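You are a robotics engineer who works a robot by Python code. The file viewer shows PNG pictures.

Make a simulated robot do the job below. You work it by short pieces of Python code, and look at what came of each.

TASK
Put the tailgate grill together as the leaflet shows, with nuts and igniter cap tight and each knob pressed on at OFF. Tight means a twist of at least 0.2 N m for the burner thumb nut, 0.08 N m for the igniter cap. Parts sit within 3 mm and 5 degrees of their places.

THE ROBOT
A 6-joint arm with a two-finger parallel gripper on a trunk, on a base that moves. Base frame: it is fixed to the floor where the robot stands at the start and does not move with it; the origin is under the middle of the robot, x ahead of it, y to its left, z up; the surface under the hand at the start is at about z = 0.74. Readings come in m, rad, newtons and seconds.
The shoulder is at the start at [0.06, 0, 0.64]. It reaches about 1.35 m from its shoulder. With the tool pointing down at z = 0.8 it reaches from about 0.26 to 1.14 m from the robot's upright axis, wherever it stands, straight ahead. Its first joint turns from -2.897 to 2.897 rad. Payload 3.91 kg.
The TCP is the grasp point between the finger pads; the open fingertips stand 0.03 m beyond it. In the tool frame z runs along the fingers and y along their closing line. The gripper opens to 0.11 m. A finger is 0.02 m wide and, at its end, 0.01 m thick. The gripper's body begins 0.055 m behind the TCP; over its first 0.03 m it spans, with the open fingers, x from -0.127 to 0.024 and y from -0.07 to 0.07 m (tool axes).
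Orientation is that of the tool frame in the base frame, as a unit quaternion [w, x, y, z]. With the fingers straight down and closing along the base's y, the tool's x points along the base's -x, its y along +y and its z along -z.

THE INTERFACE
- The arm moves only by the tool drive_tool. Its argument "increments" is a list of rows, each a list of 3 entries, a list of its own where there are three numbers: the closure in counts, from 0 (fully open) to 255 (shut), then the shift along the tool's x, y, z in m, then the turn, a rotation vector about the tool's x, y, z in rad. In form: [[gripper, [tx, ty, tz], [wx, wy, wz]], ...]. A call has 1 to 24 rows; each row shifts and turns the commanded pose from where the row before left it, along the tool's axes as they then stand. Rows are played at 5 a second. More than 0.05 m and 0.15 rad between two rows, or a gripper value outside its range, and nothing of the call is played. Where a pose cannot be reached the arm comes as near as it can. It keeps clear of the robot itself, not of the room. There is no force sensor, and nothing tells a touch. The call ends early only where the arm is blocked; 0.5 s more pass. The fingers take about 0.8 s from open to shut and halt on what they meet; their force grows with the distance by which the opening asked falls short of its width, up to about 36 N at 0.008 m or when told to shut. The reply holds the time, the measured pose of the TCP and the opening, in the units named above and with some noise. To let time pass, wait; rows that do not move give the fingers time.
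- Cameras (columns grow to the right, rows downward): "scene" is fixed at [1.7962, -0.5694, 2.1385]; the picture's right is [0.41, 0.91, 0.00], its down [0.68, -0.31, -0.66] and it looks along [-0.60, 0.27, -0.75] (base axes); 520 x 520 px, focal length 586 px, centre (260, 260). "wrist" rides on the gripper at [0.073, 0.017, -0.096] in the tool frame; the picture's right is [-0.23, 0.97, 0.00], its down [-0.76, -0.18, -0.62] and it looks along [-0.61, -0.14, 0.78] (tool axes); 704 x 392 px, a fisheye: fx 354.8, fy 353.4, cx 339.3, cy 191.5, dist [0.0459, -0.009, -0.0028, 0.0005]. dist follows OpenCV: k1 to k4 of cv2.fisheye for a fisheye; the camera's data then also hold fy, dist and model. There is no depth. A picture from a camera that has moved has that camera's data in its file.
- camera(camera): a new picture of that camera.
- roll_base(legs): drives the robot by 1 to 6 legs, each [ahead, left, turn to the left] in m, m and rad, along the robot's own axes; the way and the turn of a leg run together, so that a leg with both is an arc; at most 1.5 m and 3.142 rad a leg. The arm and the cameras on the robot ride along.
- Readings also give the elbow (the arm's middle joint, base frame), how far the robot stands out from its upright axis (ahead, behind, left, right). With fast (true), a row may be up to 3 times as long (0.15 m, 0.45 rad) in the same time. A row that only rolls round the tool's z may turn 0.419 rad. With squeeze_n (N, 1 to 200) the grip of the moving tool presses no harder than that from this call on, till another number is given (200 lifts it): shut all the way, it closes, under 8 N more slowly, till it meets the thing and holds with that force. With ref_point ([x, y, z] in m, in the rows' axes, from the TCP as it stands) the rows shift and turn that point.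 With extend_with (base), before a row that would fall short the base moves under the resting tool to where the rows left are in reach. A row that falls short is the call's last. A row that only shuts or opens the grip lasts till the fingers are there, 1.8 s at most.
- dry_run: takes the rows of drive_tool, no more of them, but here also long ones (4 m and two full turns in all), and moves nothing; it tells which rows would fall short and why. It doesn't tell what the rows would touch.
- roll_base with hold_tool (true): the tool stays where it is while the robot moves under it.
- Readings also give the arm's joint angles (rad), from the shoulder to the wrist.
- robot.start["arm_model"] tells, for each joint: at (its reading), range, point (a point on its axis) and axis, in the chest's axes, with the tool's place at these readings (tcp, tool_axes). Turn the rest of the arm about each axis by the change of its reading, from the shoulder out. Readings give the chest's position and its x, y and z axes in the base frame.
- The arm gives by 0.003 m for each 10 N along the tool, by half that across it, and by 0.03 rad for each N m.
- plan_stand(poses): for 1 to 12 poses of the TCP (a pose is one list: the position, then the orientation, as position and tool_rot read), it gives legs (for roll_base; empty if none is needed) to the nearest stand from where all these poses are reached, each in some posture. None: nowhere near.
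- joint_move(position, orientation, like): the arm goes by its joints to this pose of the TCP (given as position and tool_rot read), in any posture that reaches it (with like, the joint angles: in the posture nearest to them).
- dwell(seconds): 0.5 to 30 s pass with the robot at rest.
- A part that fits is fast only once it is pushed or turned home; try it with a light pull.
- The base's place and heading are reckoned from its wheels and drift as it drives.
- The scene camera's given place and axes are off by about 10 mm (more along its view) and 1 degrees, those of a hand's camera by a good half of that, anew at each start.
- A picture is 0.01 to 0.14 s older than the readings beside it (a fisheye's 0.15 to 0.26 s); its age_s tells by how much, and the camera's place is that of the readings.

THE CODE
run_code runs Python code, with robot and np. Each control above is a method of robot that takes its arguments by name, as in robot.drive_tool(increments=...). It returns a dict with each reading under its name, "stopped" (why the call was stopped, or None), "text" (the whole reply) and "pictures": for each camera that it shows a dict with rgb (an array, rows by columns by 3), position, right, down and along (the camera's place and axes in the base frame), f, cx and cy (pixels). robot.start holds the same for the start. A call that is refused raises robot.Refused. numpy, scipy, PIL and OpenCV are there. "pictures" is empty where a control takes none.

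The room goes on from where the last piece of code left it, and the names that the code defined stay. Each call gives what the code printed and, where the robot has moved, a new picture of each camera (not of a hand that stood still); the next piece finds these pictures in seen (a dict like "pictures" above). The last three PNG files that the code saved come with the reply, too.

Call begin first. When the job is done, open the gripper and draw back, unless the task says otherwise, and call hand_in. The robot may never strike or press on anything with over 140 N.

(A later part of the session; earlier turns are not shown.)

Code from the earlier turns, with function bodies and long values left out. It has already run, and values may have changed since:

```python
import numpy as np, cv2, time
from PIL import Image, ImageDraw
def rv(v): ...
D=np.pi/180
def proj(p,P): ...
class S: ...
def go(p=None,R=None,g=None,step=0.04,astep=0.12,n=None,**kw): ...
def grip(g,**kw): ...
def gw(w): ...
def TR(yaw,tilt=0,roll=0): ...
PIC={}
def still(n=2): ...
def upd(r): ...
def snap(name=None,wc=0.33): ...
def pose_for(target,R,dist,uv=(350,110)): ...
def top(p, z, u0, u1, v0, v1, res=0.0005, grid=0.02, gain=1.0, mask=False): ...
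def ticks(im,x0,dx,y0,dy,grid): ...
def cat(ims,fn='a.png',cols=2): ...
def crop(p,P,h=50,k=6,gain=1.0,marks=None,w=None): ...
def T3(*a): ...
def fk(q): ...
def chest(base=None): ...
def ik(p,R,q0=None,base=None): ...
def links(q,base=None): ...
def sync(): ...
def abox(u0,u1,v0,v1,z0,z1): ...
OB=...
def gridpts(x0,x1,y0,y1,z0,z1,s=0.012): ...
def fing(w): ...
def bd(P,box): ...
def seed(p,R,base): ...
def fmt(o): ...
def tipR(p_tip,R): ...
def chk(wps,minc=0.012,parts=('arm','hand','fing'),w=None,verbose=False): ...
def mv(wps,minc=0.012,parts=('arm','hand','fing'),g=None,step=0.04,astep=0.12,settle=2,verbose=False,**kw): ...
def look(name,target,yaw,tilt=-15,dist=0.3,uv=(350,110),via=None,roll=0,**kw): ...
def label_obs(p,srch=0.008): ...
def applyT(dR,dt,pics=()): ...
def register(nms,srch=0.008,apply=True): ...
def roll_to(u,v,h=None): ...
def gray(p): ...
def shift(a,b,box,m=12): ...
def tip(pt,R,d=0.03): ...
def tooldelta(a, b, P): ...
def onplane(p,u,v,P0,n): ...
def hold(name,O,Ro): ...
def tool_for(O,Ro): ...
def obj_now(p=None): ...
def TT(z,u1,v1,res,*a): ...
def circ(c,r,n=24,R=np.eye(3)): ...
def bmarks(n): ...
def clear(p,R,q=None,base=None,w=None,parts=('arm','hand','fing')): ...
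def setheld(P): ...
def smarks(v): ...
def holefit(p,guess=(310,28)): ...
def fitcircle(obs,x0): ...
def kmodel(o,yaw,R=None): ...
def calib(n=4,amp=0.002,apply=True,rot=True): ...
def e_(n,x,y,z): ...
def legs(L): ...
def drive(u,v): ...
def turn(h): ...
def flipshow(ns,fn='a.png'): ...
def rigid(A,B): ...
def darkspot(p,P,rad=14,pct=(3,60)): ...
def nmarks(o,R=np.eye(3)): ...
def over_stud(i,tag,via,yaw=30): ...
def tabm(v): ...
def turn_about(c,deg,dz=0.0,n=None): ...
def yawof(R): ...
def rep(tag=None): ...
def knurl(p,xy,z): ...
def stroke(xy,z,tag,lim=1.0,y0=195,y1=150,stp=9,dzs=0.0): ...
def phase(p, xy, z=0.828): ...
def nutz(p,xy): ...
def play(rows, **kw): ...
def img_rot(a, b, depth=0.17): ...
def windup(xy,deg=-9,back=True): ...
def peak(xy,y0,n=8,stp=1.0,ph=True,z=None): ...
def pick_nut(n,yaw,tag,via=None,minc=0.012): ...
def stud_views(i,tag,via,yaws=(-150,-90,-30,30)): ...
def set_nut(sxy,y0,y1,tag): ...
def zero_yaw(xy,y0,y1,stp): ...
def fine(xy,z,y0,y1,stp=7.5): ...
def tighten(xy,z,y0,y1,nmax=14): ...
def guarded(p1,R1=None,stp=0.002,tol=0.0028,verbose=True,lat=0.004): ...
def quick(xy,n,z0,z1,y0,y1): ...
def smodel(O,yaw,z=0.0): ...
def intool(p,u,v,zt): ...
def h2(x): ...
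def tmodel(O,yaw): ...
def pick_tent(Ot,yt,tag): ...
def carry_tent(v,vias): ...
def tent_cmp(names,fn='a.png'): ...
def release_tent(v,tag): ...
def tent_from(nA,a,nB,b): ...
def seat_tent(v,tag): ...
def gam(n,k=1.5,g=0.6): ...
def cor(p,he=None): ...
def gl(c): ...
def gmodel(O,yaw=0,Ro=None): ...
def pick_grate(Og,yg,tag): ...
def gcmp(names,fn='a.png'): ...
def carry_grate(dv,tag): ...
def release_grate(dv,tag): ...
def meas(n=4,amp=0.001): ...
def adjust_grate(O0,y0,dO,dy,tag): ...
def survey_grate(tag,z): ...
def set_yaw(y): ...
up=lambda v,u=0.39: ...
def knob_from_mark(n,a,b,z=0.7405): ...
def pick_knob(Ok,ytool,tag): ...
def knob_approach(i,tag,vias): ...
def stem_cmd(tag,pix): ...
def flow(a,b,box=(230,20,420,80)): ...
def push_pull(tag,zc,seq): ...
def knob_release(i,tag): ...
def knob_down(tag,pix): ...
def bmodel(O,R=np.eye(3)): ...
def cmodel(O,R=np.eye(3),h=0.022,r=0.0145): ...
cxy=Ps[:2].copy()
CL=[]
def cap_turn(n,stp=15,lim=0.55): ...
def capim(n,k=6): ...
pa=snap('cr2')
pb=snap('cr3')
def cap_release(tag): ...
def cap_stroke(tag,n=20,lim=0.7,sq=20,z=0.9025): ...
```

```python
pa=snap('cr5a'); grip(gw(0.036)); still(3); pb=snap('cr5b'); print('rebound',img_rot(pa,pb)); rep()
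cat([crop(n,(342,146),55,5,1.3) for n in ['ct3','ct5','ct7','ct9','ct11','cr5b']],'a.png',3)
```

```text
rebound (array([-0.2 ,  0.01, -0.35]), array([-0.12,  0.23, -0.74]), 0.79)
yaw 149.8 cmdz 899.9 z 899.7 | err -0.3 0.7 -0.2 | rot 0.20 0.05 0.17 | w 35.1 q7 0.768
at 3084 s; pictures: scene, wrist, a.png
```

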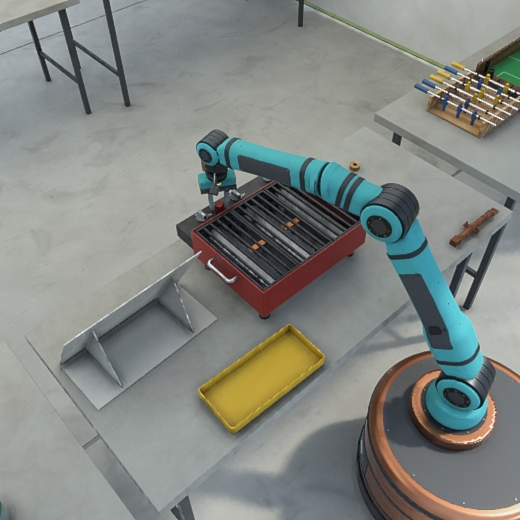

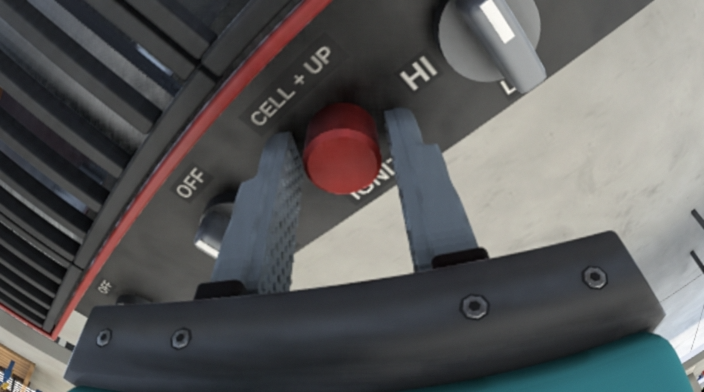

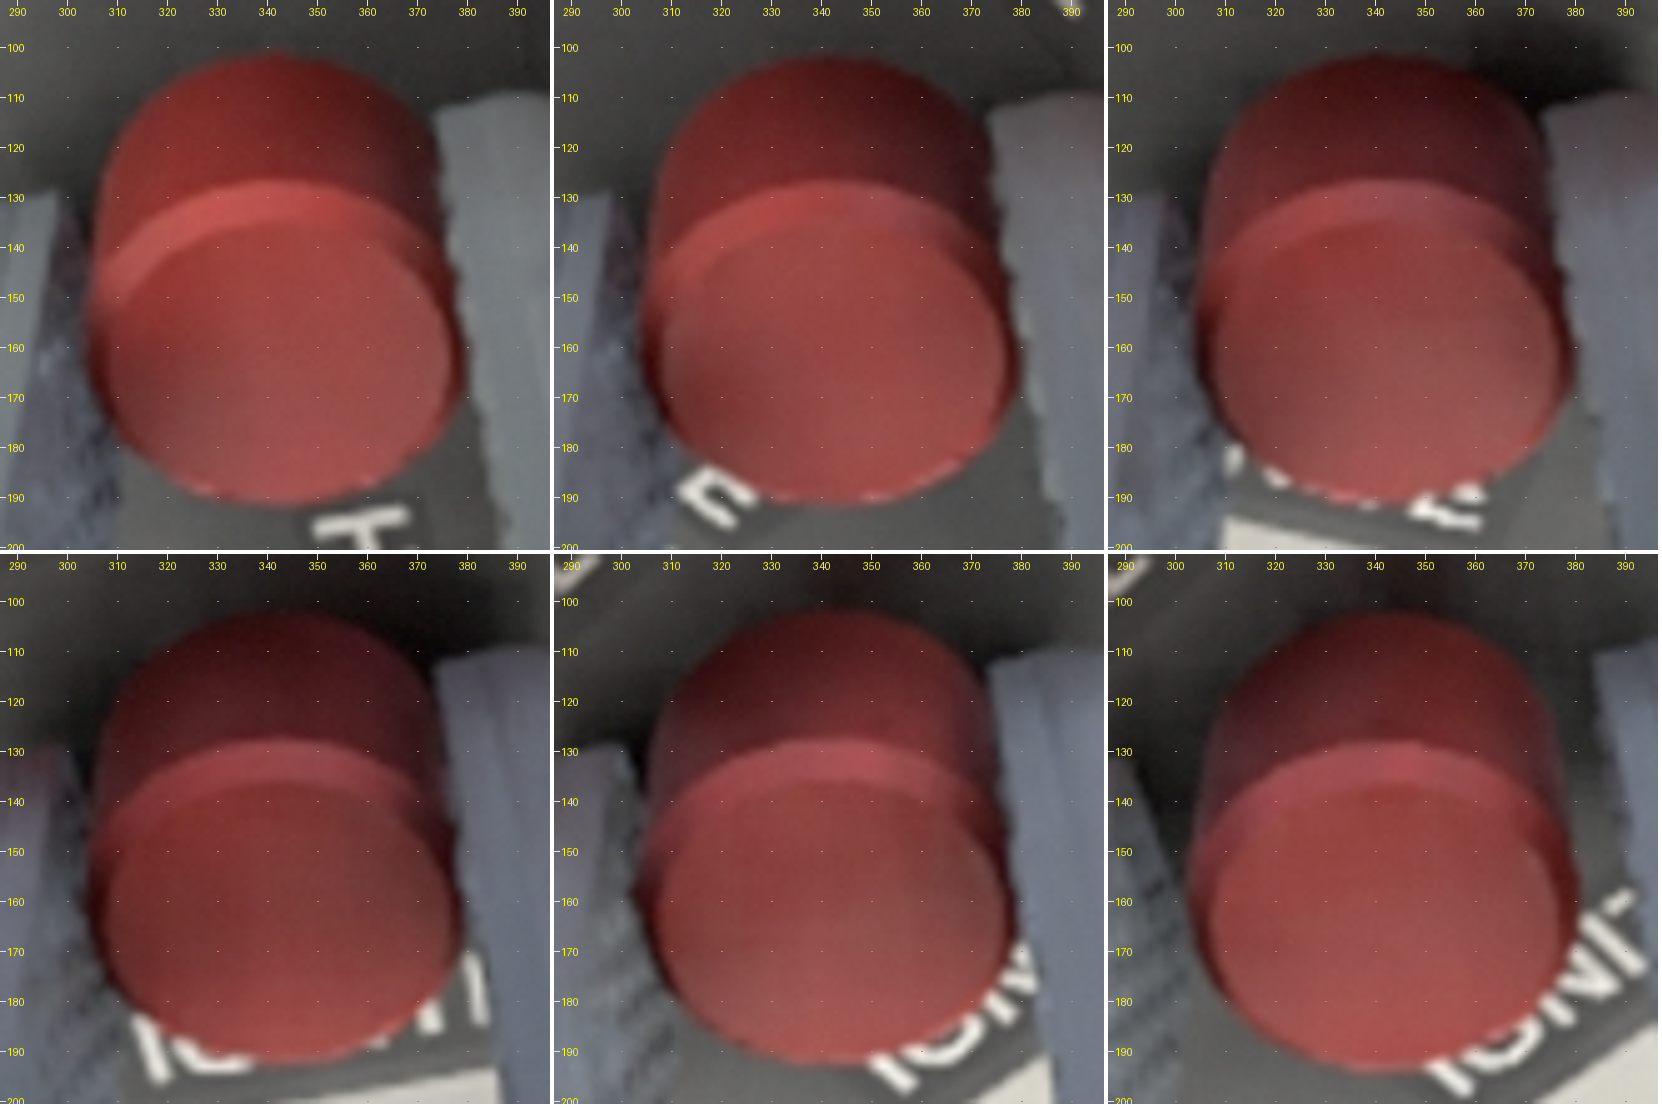

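```python
go([cxy[0],cxy[1],0.9005]); still(1); turn_about(cxy,35,0); turn_about(cxy,-5,0,n=1); still(1)
pa=snap(); ya0=yawof(S.mR)
for i in range(3):
    turn_about(cxy,-0.3,n=1); still(2); pb=snap(); print('free cmd %.1f'%(-0.3*(i+1)),'read %.2f'%(yawof(S.mR)-ya0),img_rot(pa,pb)[0])
grip(255,squeeze_n=24); still(3); pa=snap(); ya0=yawof(S.mR)
for i in range(5):
    turn_about(cxy,-0.3,n=1); still(2); pb=snap(); print('held cmd %.1f'%(-0.3*(i+1)),'read %.2f'%(yawof(S.mR)-ya0),img_rot(pa,pb)[0],S.w)
pa=snap(); ya0=yawof(S.mR); grip(gw(0.038)); still(3); pb=snap(); print('rebound',img_rot(pa,pb),yawof(S.mR)-ya0)
```

```text
free cmd -0.3 read 0.01 [-0.01  0.12  0.05]
free cmd -0.6 read -0.61 [-0.34  0.34 -0.44]
free cmd -0.9 read -1.04 [-0.45  0.47 -0.89]
held cmd -0.3 read 0.06 [ 0.01 -0.03  0.07] 0.0275
held cmd -0.6 read -0.16 [ 0.   -0.02 -0.01] 0.0275
held cmd -0.9 read -0.70 [-0.03  0.05 -0.56] 0.0275
held cmd -1.2 read -0.74 [-0.07  0.06 -0.64] 0.0275
held cmd -1.5 read -0.82 [-0.07  0.02 -0.69] 0.0275
rebound (array([-0.2 , -0.09, -0.54]), array([0.3 , 0.71, 0.14]), 0.23) -0.5966638011639986
at 3097 s; pictures: scene, wrist
```

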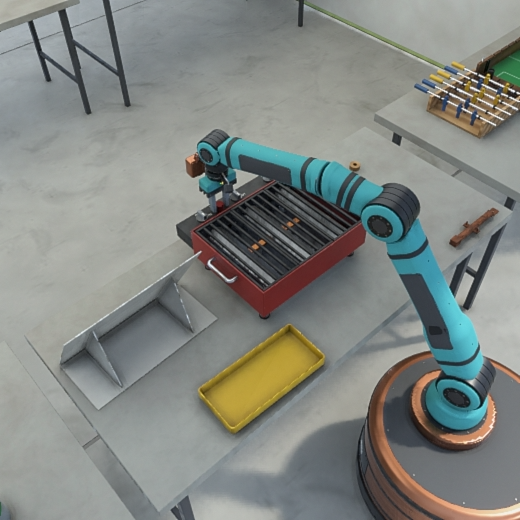

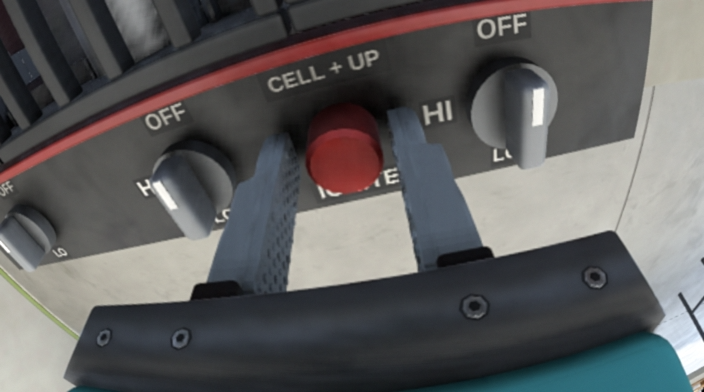

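```python
S.held=None; OB['ign']=abox(0.418,0.449,-0.305,-0.275,0.865,0.889)
go(S.cp+[0,0,0.05],step=0.012); still(1); grip(0)
look('Z0',[0.4335,-0.22,0.88],180,-5,0.22,(345,75),via=[(S.cp+[0,0,0.03],S.cR)],verbose=True)
look('Z1',[0.4335,-0.25,0.875],330,30,0.21,(350,110),via=[([0.42,-0.24,1.01],TR(250,0)),([0.40,-0.24,1.0],TR(330,10))],verbose=True)
Image.fromarray(PIC['Z0']['rgb'][:300]).resize((1408,600),Image.BICUBIC).save('a.png')
crop('Z1',[0.4335,-0.26,0.875],70,5,1.6,w=150).save('b.png')
```

```text
clear: arm 88(table) hand 121(wallF) fing 42(knob2)
Traceback (most recent call last):
  File "code228", line 5, in <module>
    look('Z1',[0.4335,-0.25,0.875],330,30,0.21,(350,110),via=[([0.42,-0.24,1.01],TR(250,0)),([0.40,-0.24,1.0],TR(330,10))],verbose=True)
    ~~~~^^^^^^^^^^^^^^^^^^^^^^^^^^^^^^^^^^^^^^^^^^^^^^^^^^^^^^^^^^^^^^^^^^^^^^^^^^^^^^^^^^^^^^^^^^^^^^^^^^^^^^^^^^^^^^^^^^^^^^^^^^^^^^^^
  File "code32", line 24, in look
    mv((via or [])+[(tp,R)],**kw); return snap(name)
    ~~^^^^^^^^^^^^^^^^^^^^^^^^^^^
  File "code32", line 18, in mv
    chk(wps,minc,parts,None if g is None else max(S.w,0.11*(1-g/255)),verbose)
    ~~~^^^^^^^^^^^^^^^^^^^^^^^^^^^^^^^^^^^^^^^^^^^^^^^^^^^^^^^^^^^^^^^^^^^^^^^
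  File "code32", line 9, in chk
    if not ok or q[5]>1.985 or abs(q[6])>2.97: raise RuntimeError('IK fails at %s q %s'%(pp,q))
                                               ^^^^^^^^^^^^^^^^^^^^^^^^^^^^^^^^^^^^^^^^^^^^^^^^
RuntimeError: IK fails at [ 0.3847 -0.2257  0.9657] q [-0.1374  0.754   0.      0.6977  0.2628  2.0135 -2.4338]
at 3101 s; pictures: scene, wrist
```

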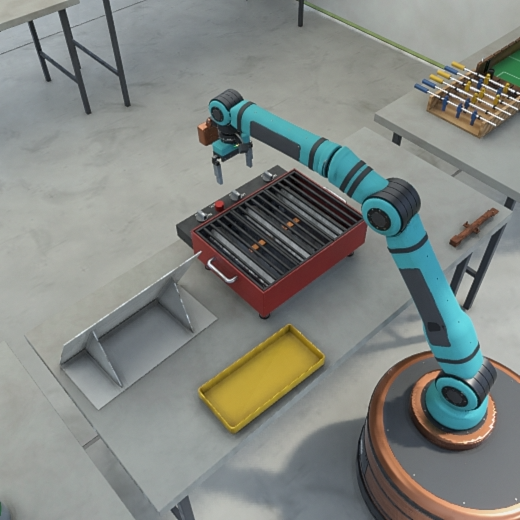

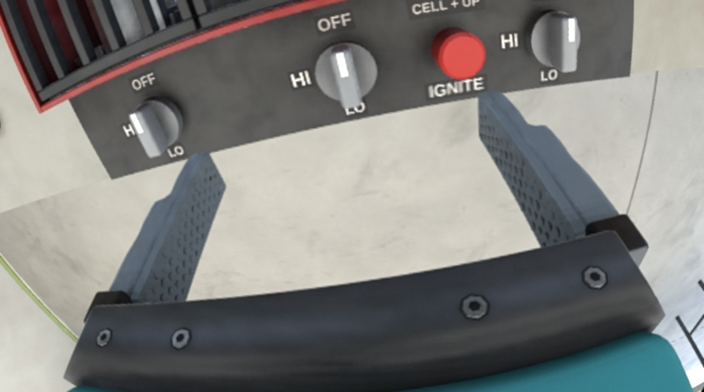

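```python
look('Z1',[0.4335,-0.27,0.875],285,25,0.22,(350,120),via=[([0.42,-0.2,1.01],TR(240,0)),([0.42,-0.2,1.0],TR(285,10))],verbose=True)
look('Z2',[0.62,-0.22,0.89],180,-18,0.36,(345,95),via=[([0.5,-0.22,1.05],TR(230,0))],verbose=True)
def mm(o): return kmodel(o,0)
marks=mm([0.4333,-0.2203,0.867])+mm([0.4333,-0.3603,0.867])+cmodel(np.array([0.4333,-0.2903,0.8665]),h=0.02)
cat([crop('Z1',[0.4335,-0.27,0.875],85,4,1.6,w=110),crop('Z1',[0.4335,-0.27,0.875],85,4,1.6,w=110,marks=marks)],'b.png',2)
top('Z2',0.895,0.38,0.82,-0.47,0.03,0.0005,grid=0,gain=1.4).save('a.png')
top('Z0',0.8925,0.38,0.49,-0.41,-0.03,0.0003,grid=0.01,gain=1.2).save('c.png')
```

```text
clear: arm 87(table) hand 88(knob0) fing 24(wallF)
Traceback (most recent call last):
  File "code229", line 3, in <module>
    look('Z2',[0.62,-0.22,0.89],180,-18,0.36,(345,95),via=[([0.5,-0.22,1.05],TR(230,0))],verbose=True)
    ~~~~^^^^^^^^^^^^^^^^^^^^^^^^^^^^^^^^^^^^^^^^^^^^^^^^^^^^^^^^^^^^^^^^^^^^^^^^^^^^^^^^^^^^^^^^^^^^^^
  File "code32", line 24, in look
    mv((via or [])+[(tp,R)],**kw); return snap(name)
    ~~^^^^^^^^^^^^^^^^^^^^^^^^^^^
  File "code32", line 18, in mv
    chk(wps,minc,parts,None if g is None else max(S.w,0.11*(1-g/255)),verbose)
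    ~~~^^^^^^^^^^^^^^^^^^^^^^^^^^^^^^^^^^^^^^^^^^^^^^^^^^^^^^^^^^^^^^^^^^^^^^^
  File "code32", line 9, in chk
    if not ok or q[5]>1.985 or abs(q[6])>2.97: raise RuntimeError('IK fails at %s q %s'%(pp,q))
                                               ^^^^^^^^^^^^^^^^^^^^^^^^^^^^^^^^^^^^^^^^^^^^^^^^
RuntimeError: IK fails at [ 0.5969 -0.2296  1.1247] q [-0.2328  0.3137  0.      1.1014  0.0424  1.9977  0.091 ]
at 3106 s; pictures: scene, wrist
```

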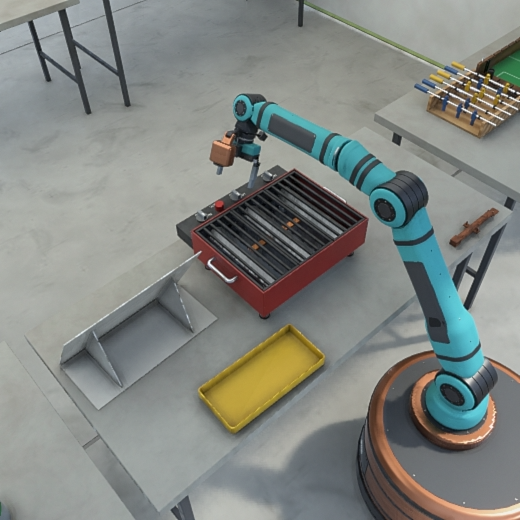

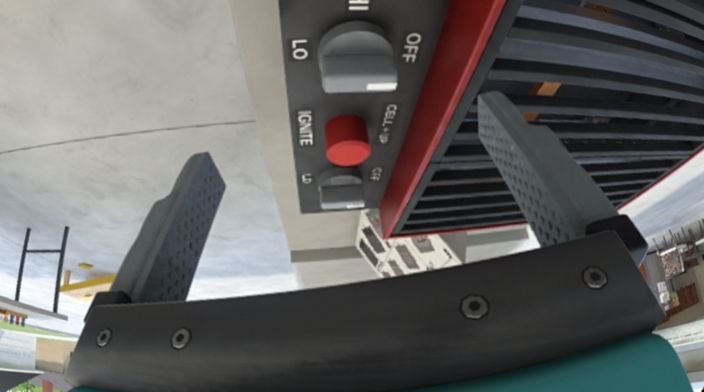

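```python
look('Z2',[0.62,-0.22,0.89],180,-8,0.36,(345,95),via=[([0.5,-0.22,1.05],TR(230,0))],verbose=True)
def mm(o): return kmodel(np.array(o),0)
marks=mm([0.4333,-0.2203,0.867])+mm([0.4333,-0.3603,0.867])+cmodel(np.array([0.4333,-0.2903,0.8665]),h=0.02)
cat([crop('Z1',[0.4335,-0.27,0.875],100,4,1.6,w=70),crop('Z1',[0.4335,-0.27,0.875],100,4,1.6,w=70,marks=marks)],'b.png',2)
top('Z2',0.895,0.38,0.82,-0.47,0.03,0.0005,grid=0,gain=1.4).save('a.png')
top('Z0',0.8925,0.38,0.49,-0.41,-0.03,0.0003,grid=0.01,gain=1.2).save('c.png')
```

```text
clear: arm 95(table) hand 105(wallF) fing 38(wallF)
at 3111 s; pictures: scene, wrist, b.png, a.png, c.png
```

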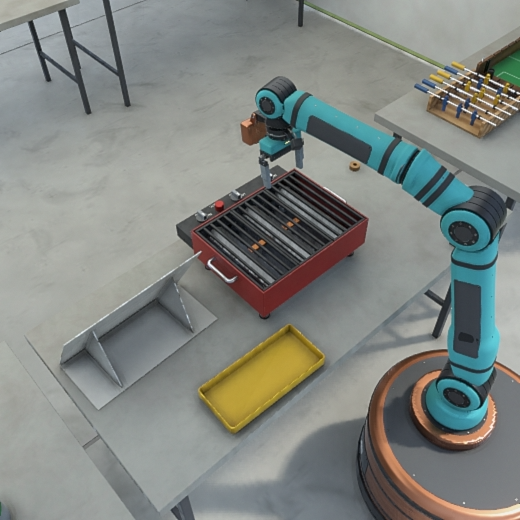

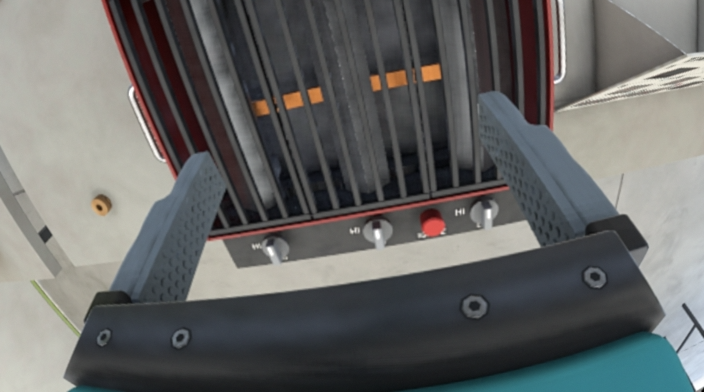

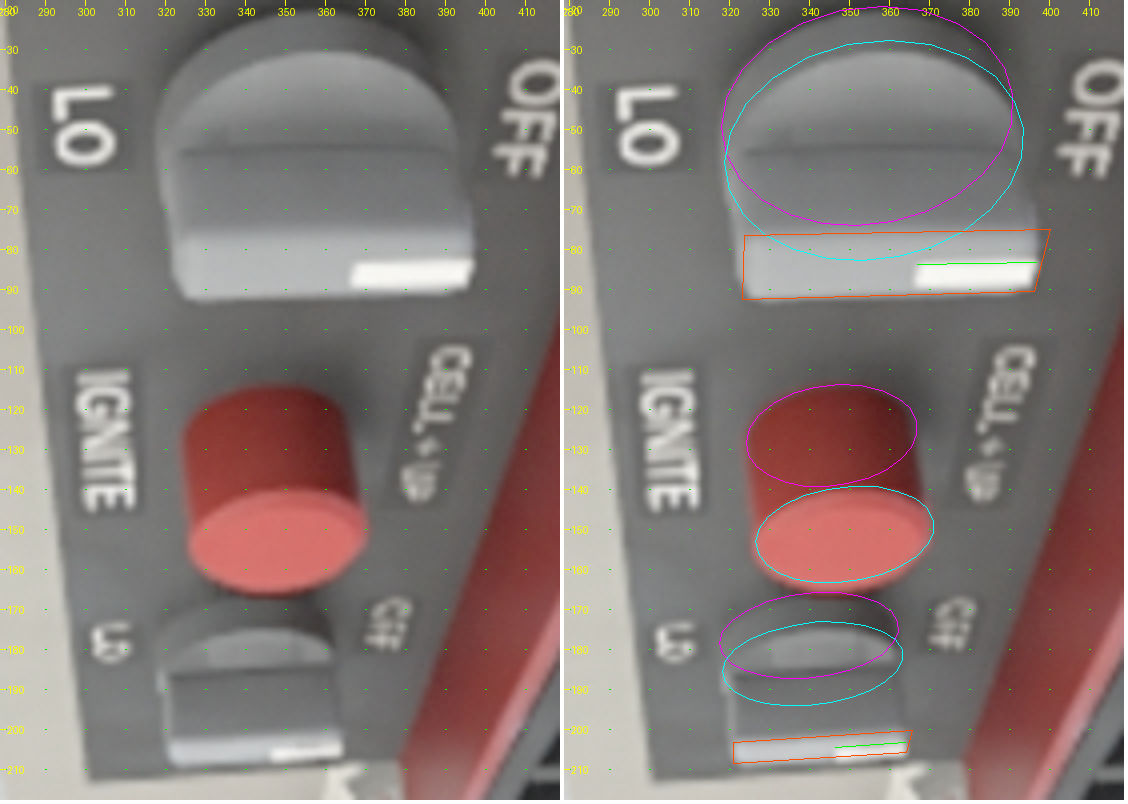

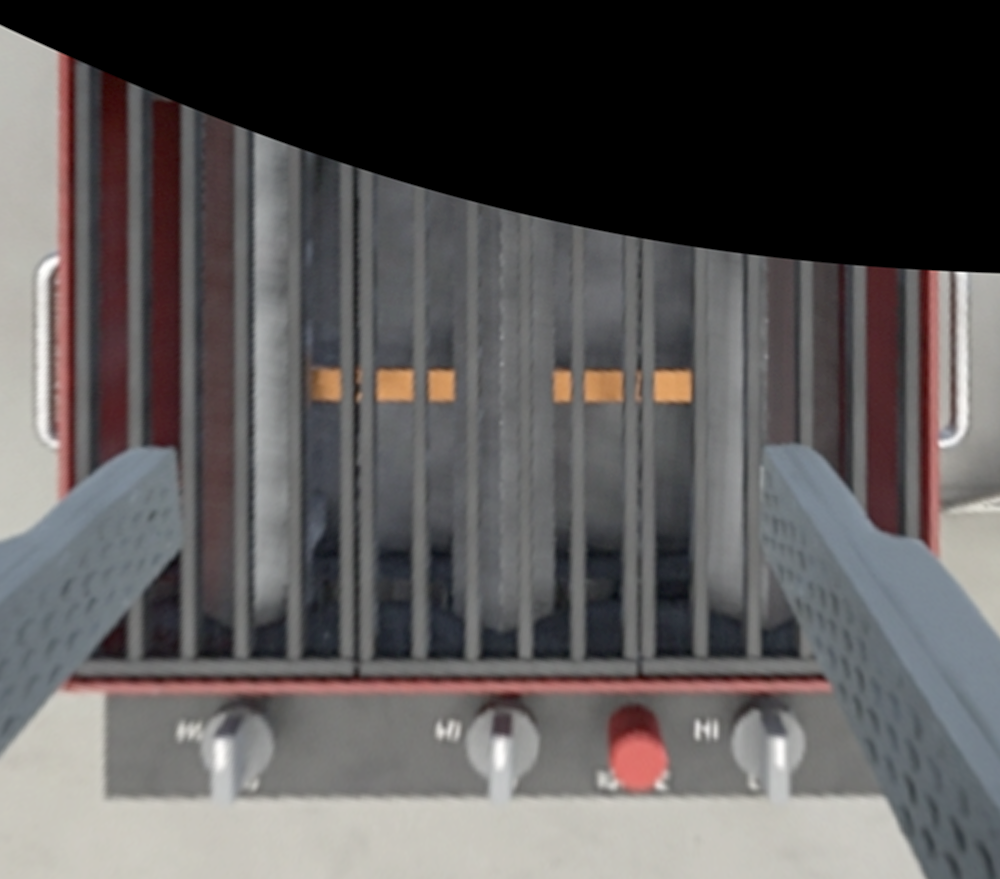

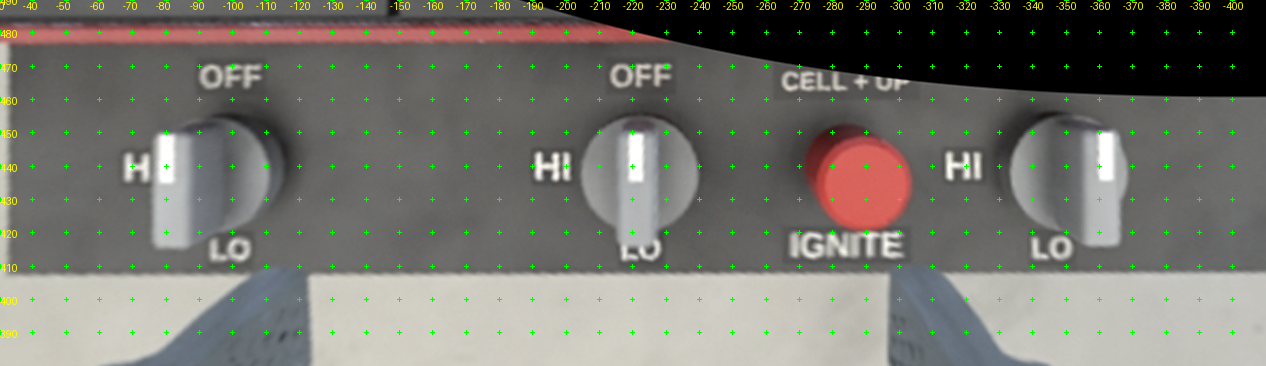

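```python
TB=T3('cr4b',467,26,'R3',298,60)
old=[n for n in PIC if n[0] in 'DAKNQJ' and n not in ('D0',)]
good=[]
for n in old:
    try:
        q=proj(PIC[n],TB); d=np.linalg.norm(PIC[n]['position']-TB)
        if 20<q[0]<680 and 15<q[1]<230 and PIC[n]['position'][0]<0.42 and (TB-PIC[n]['position'])@PIC[n]['along']>0: good.append((n,round(float(d),2)))
    except Exception as e: pass
print(good)
sel=[g[0] for g in good][-4:]
cat([crop(n,TB,40,5,1.5,marks=[TB]) for n in ['cr4b','R3']+sel],'a.png',3)
mv([([0.85,-0.12,1.12],TR(180,0))],verbose=True); print(S.w,S.cp)
```

```text
[ 379.5 -222.3  762.5] [1.2, 0.8]
[('D7', 0.27), ('D8', 0.15), ('D9', 0.14), ('D10', 0.2), ('D11', 0.21), ('D12', 0.18), ('D13', 0.13), ('D14', 0.22)]
clear: arm 166(table) hand 262(Gall) fing 192(wallB)
0.1096 [ 0.85 -0.12  1.12]
at 3113 s; pictures: scene, wrist, a.png
```

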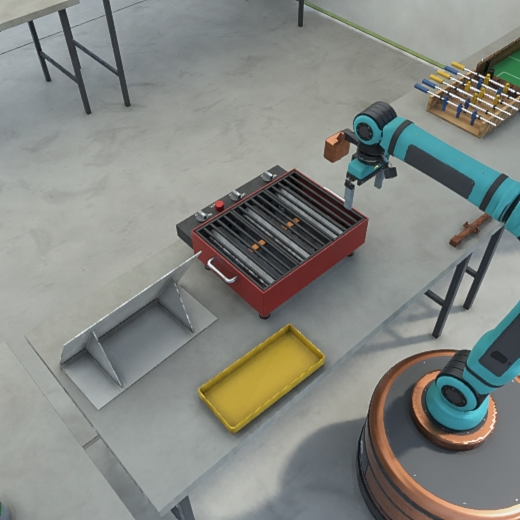

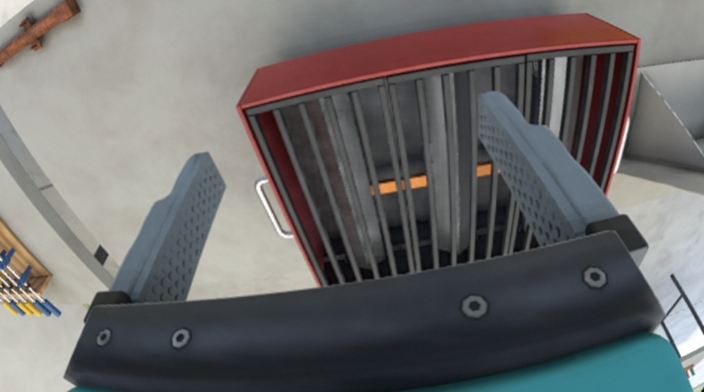

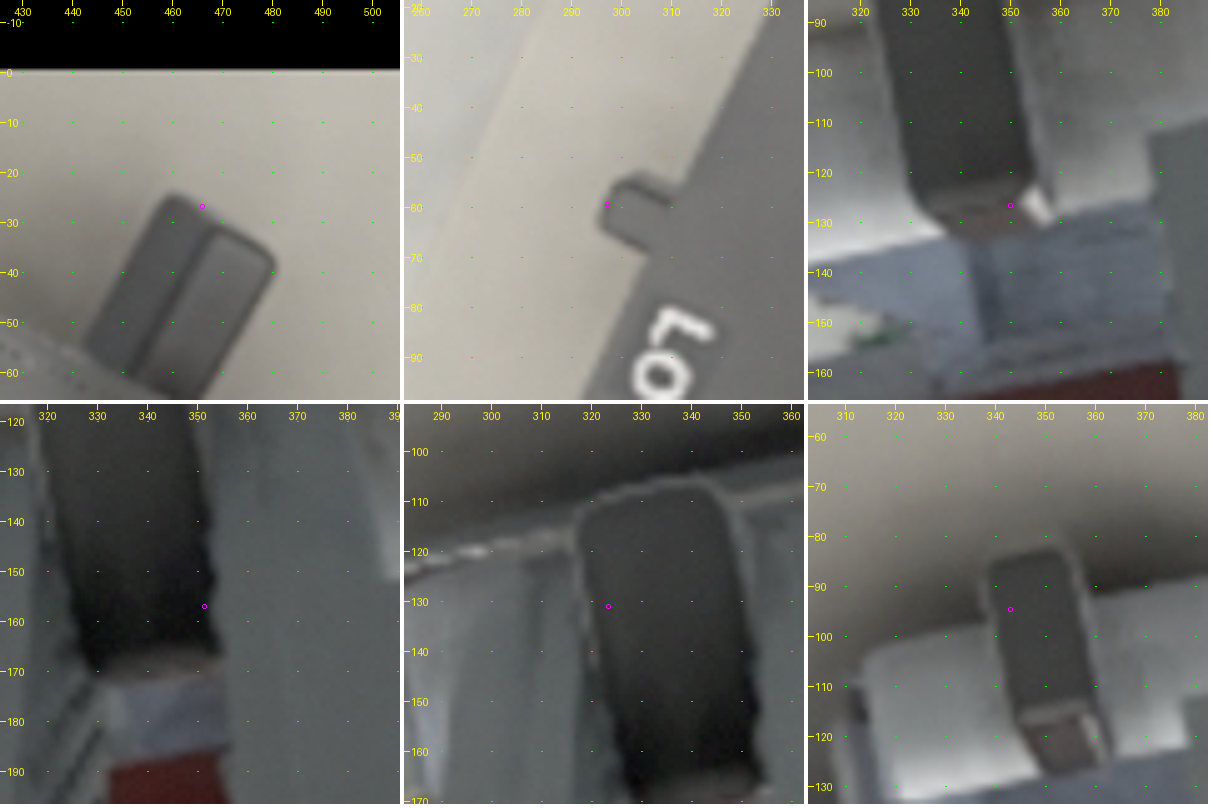

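```python
T3('cr4b',468.5,31,'R3',298.5,56.5,'D14',343,116.3); T3('cr4b',481,38,'R3',295.5,63.5,'D14',359.3,113.5)
T3('cr4b',460,24,'D14',337.5,84.5)
r=robot.camera(camera='scene')
a=Image.fromarray(robot.start['pictures']['scene']['rgb']).resize((780,780),Image.BICUBIC); b=Image.fromarray(r['pictures']['scene']['rgb']).resize((780,780),Image.BICUBIC)
cat([a,b],'a.png',2)
```

```text
[ 380.5 -222.1  774.3] [3.4, 5.1, 5.2]
[ 380.4 -218.3  778.1] [2.9, 5.8, 6.6]
[ 380.2 -224.3  754.8] [0.5, 0.5]
at 3113 s; pictures: a.png
```

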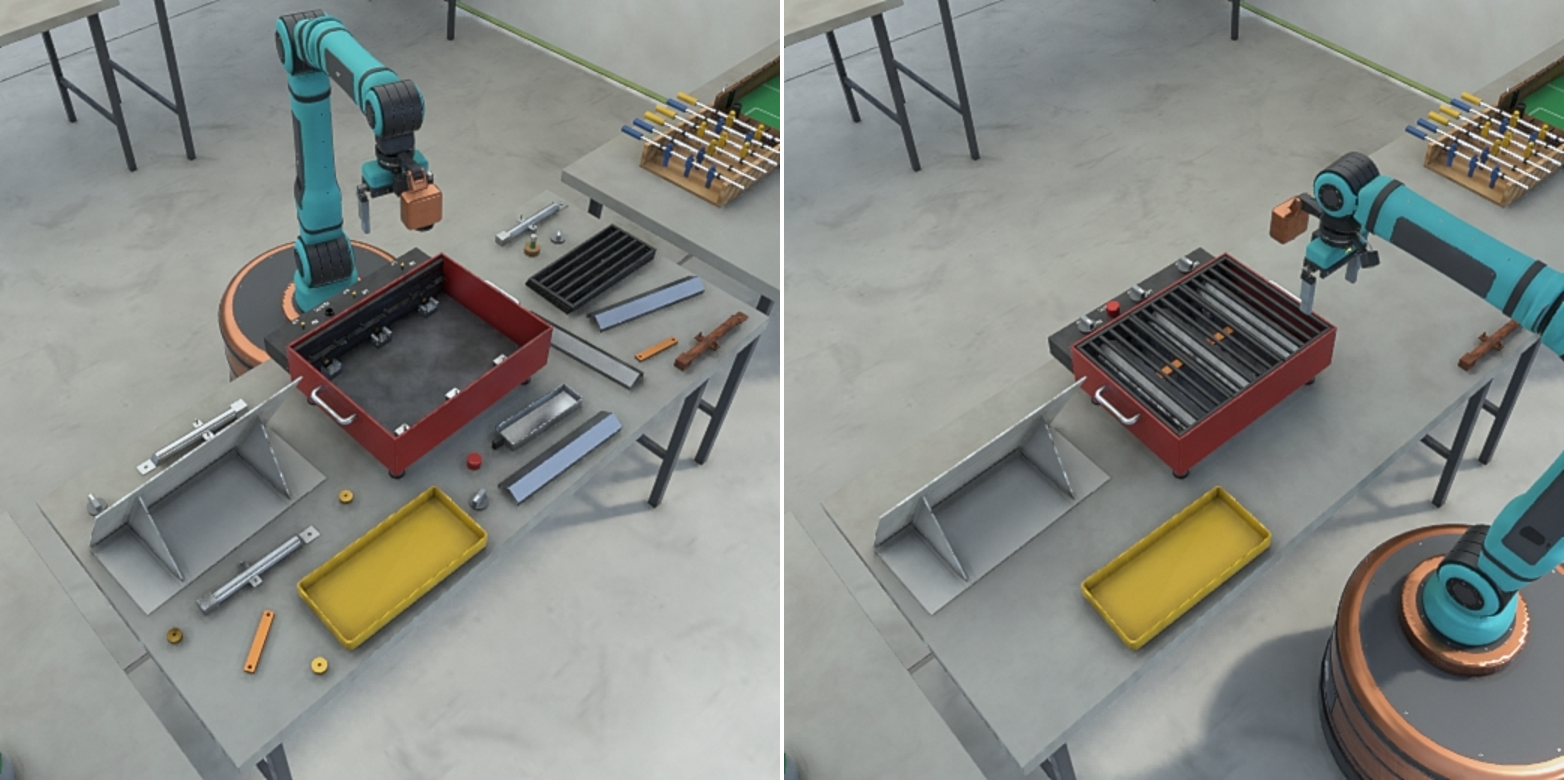

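```python
a=T3('cr4b',468.5,31,'D14',343,116.3); b=T3('cr4b',481,38,'D14',359.3,113.5); c=T3('cr4b',460,24,'D14',337.5,84.5); d=c+(b-a)
M=[np.array([a,b,d,c,a]),np.array([a,a+[0.02,0,0]]),np.array([b,b+[0.02,0,0]])]
print([np.round(PIC[n]['position'],3) for n in ['cr4b','R3','D14','cr1']])
cat([crop(n,(a+d)/2,30,8,1.5,marks=M) for n in ['cr4b','R3','D14','cr1']],'a.png',2)
```

```text
[ 380.3 -225.   775.9] [0.3, 0.3]
[ 380.5 -215.   776.2] [0.5, 0.5]
[ 380.2 -224.3  754.8] [0.5, 0.5]
[array([ 0.365, -0.319,  0.994]), array([ 0.411, -0.162,  1.108]), array([ 0.174, -0.203,  0.843]), array([ 0.371, -0.33 ,  0.995])]
at 3113 s; pictures: a.png
```

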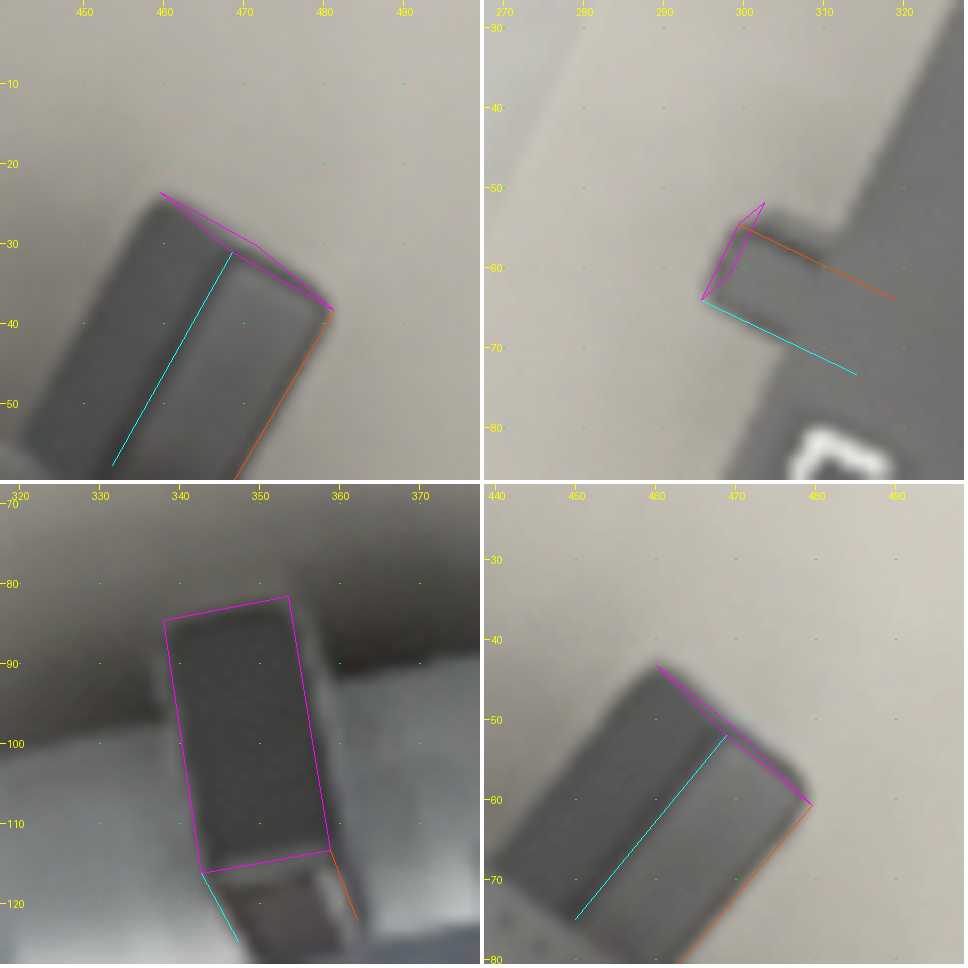

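Request:
hand_in()

```text
Handed in.
```

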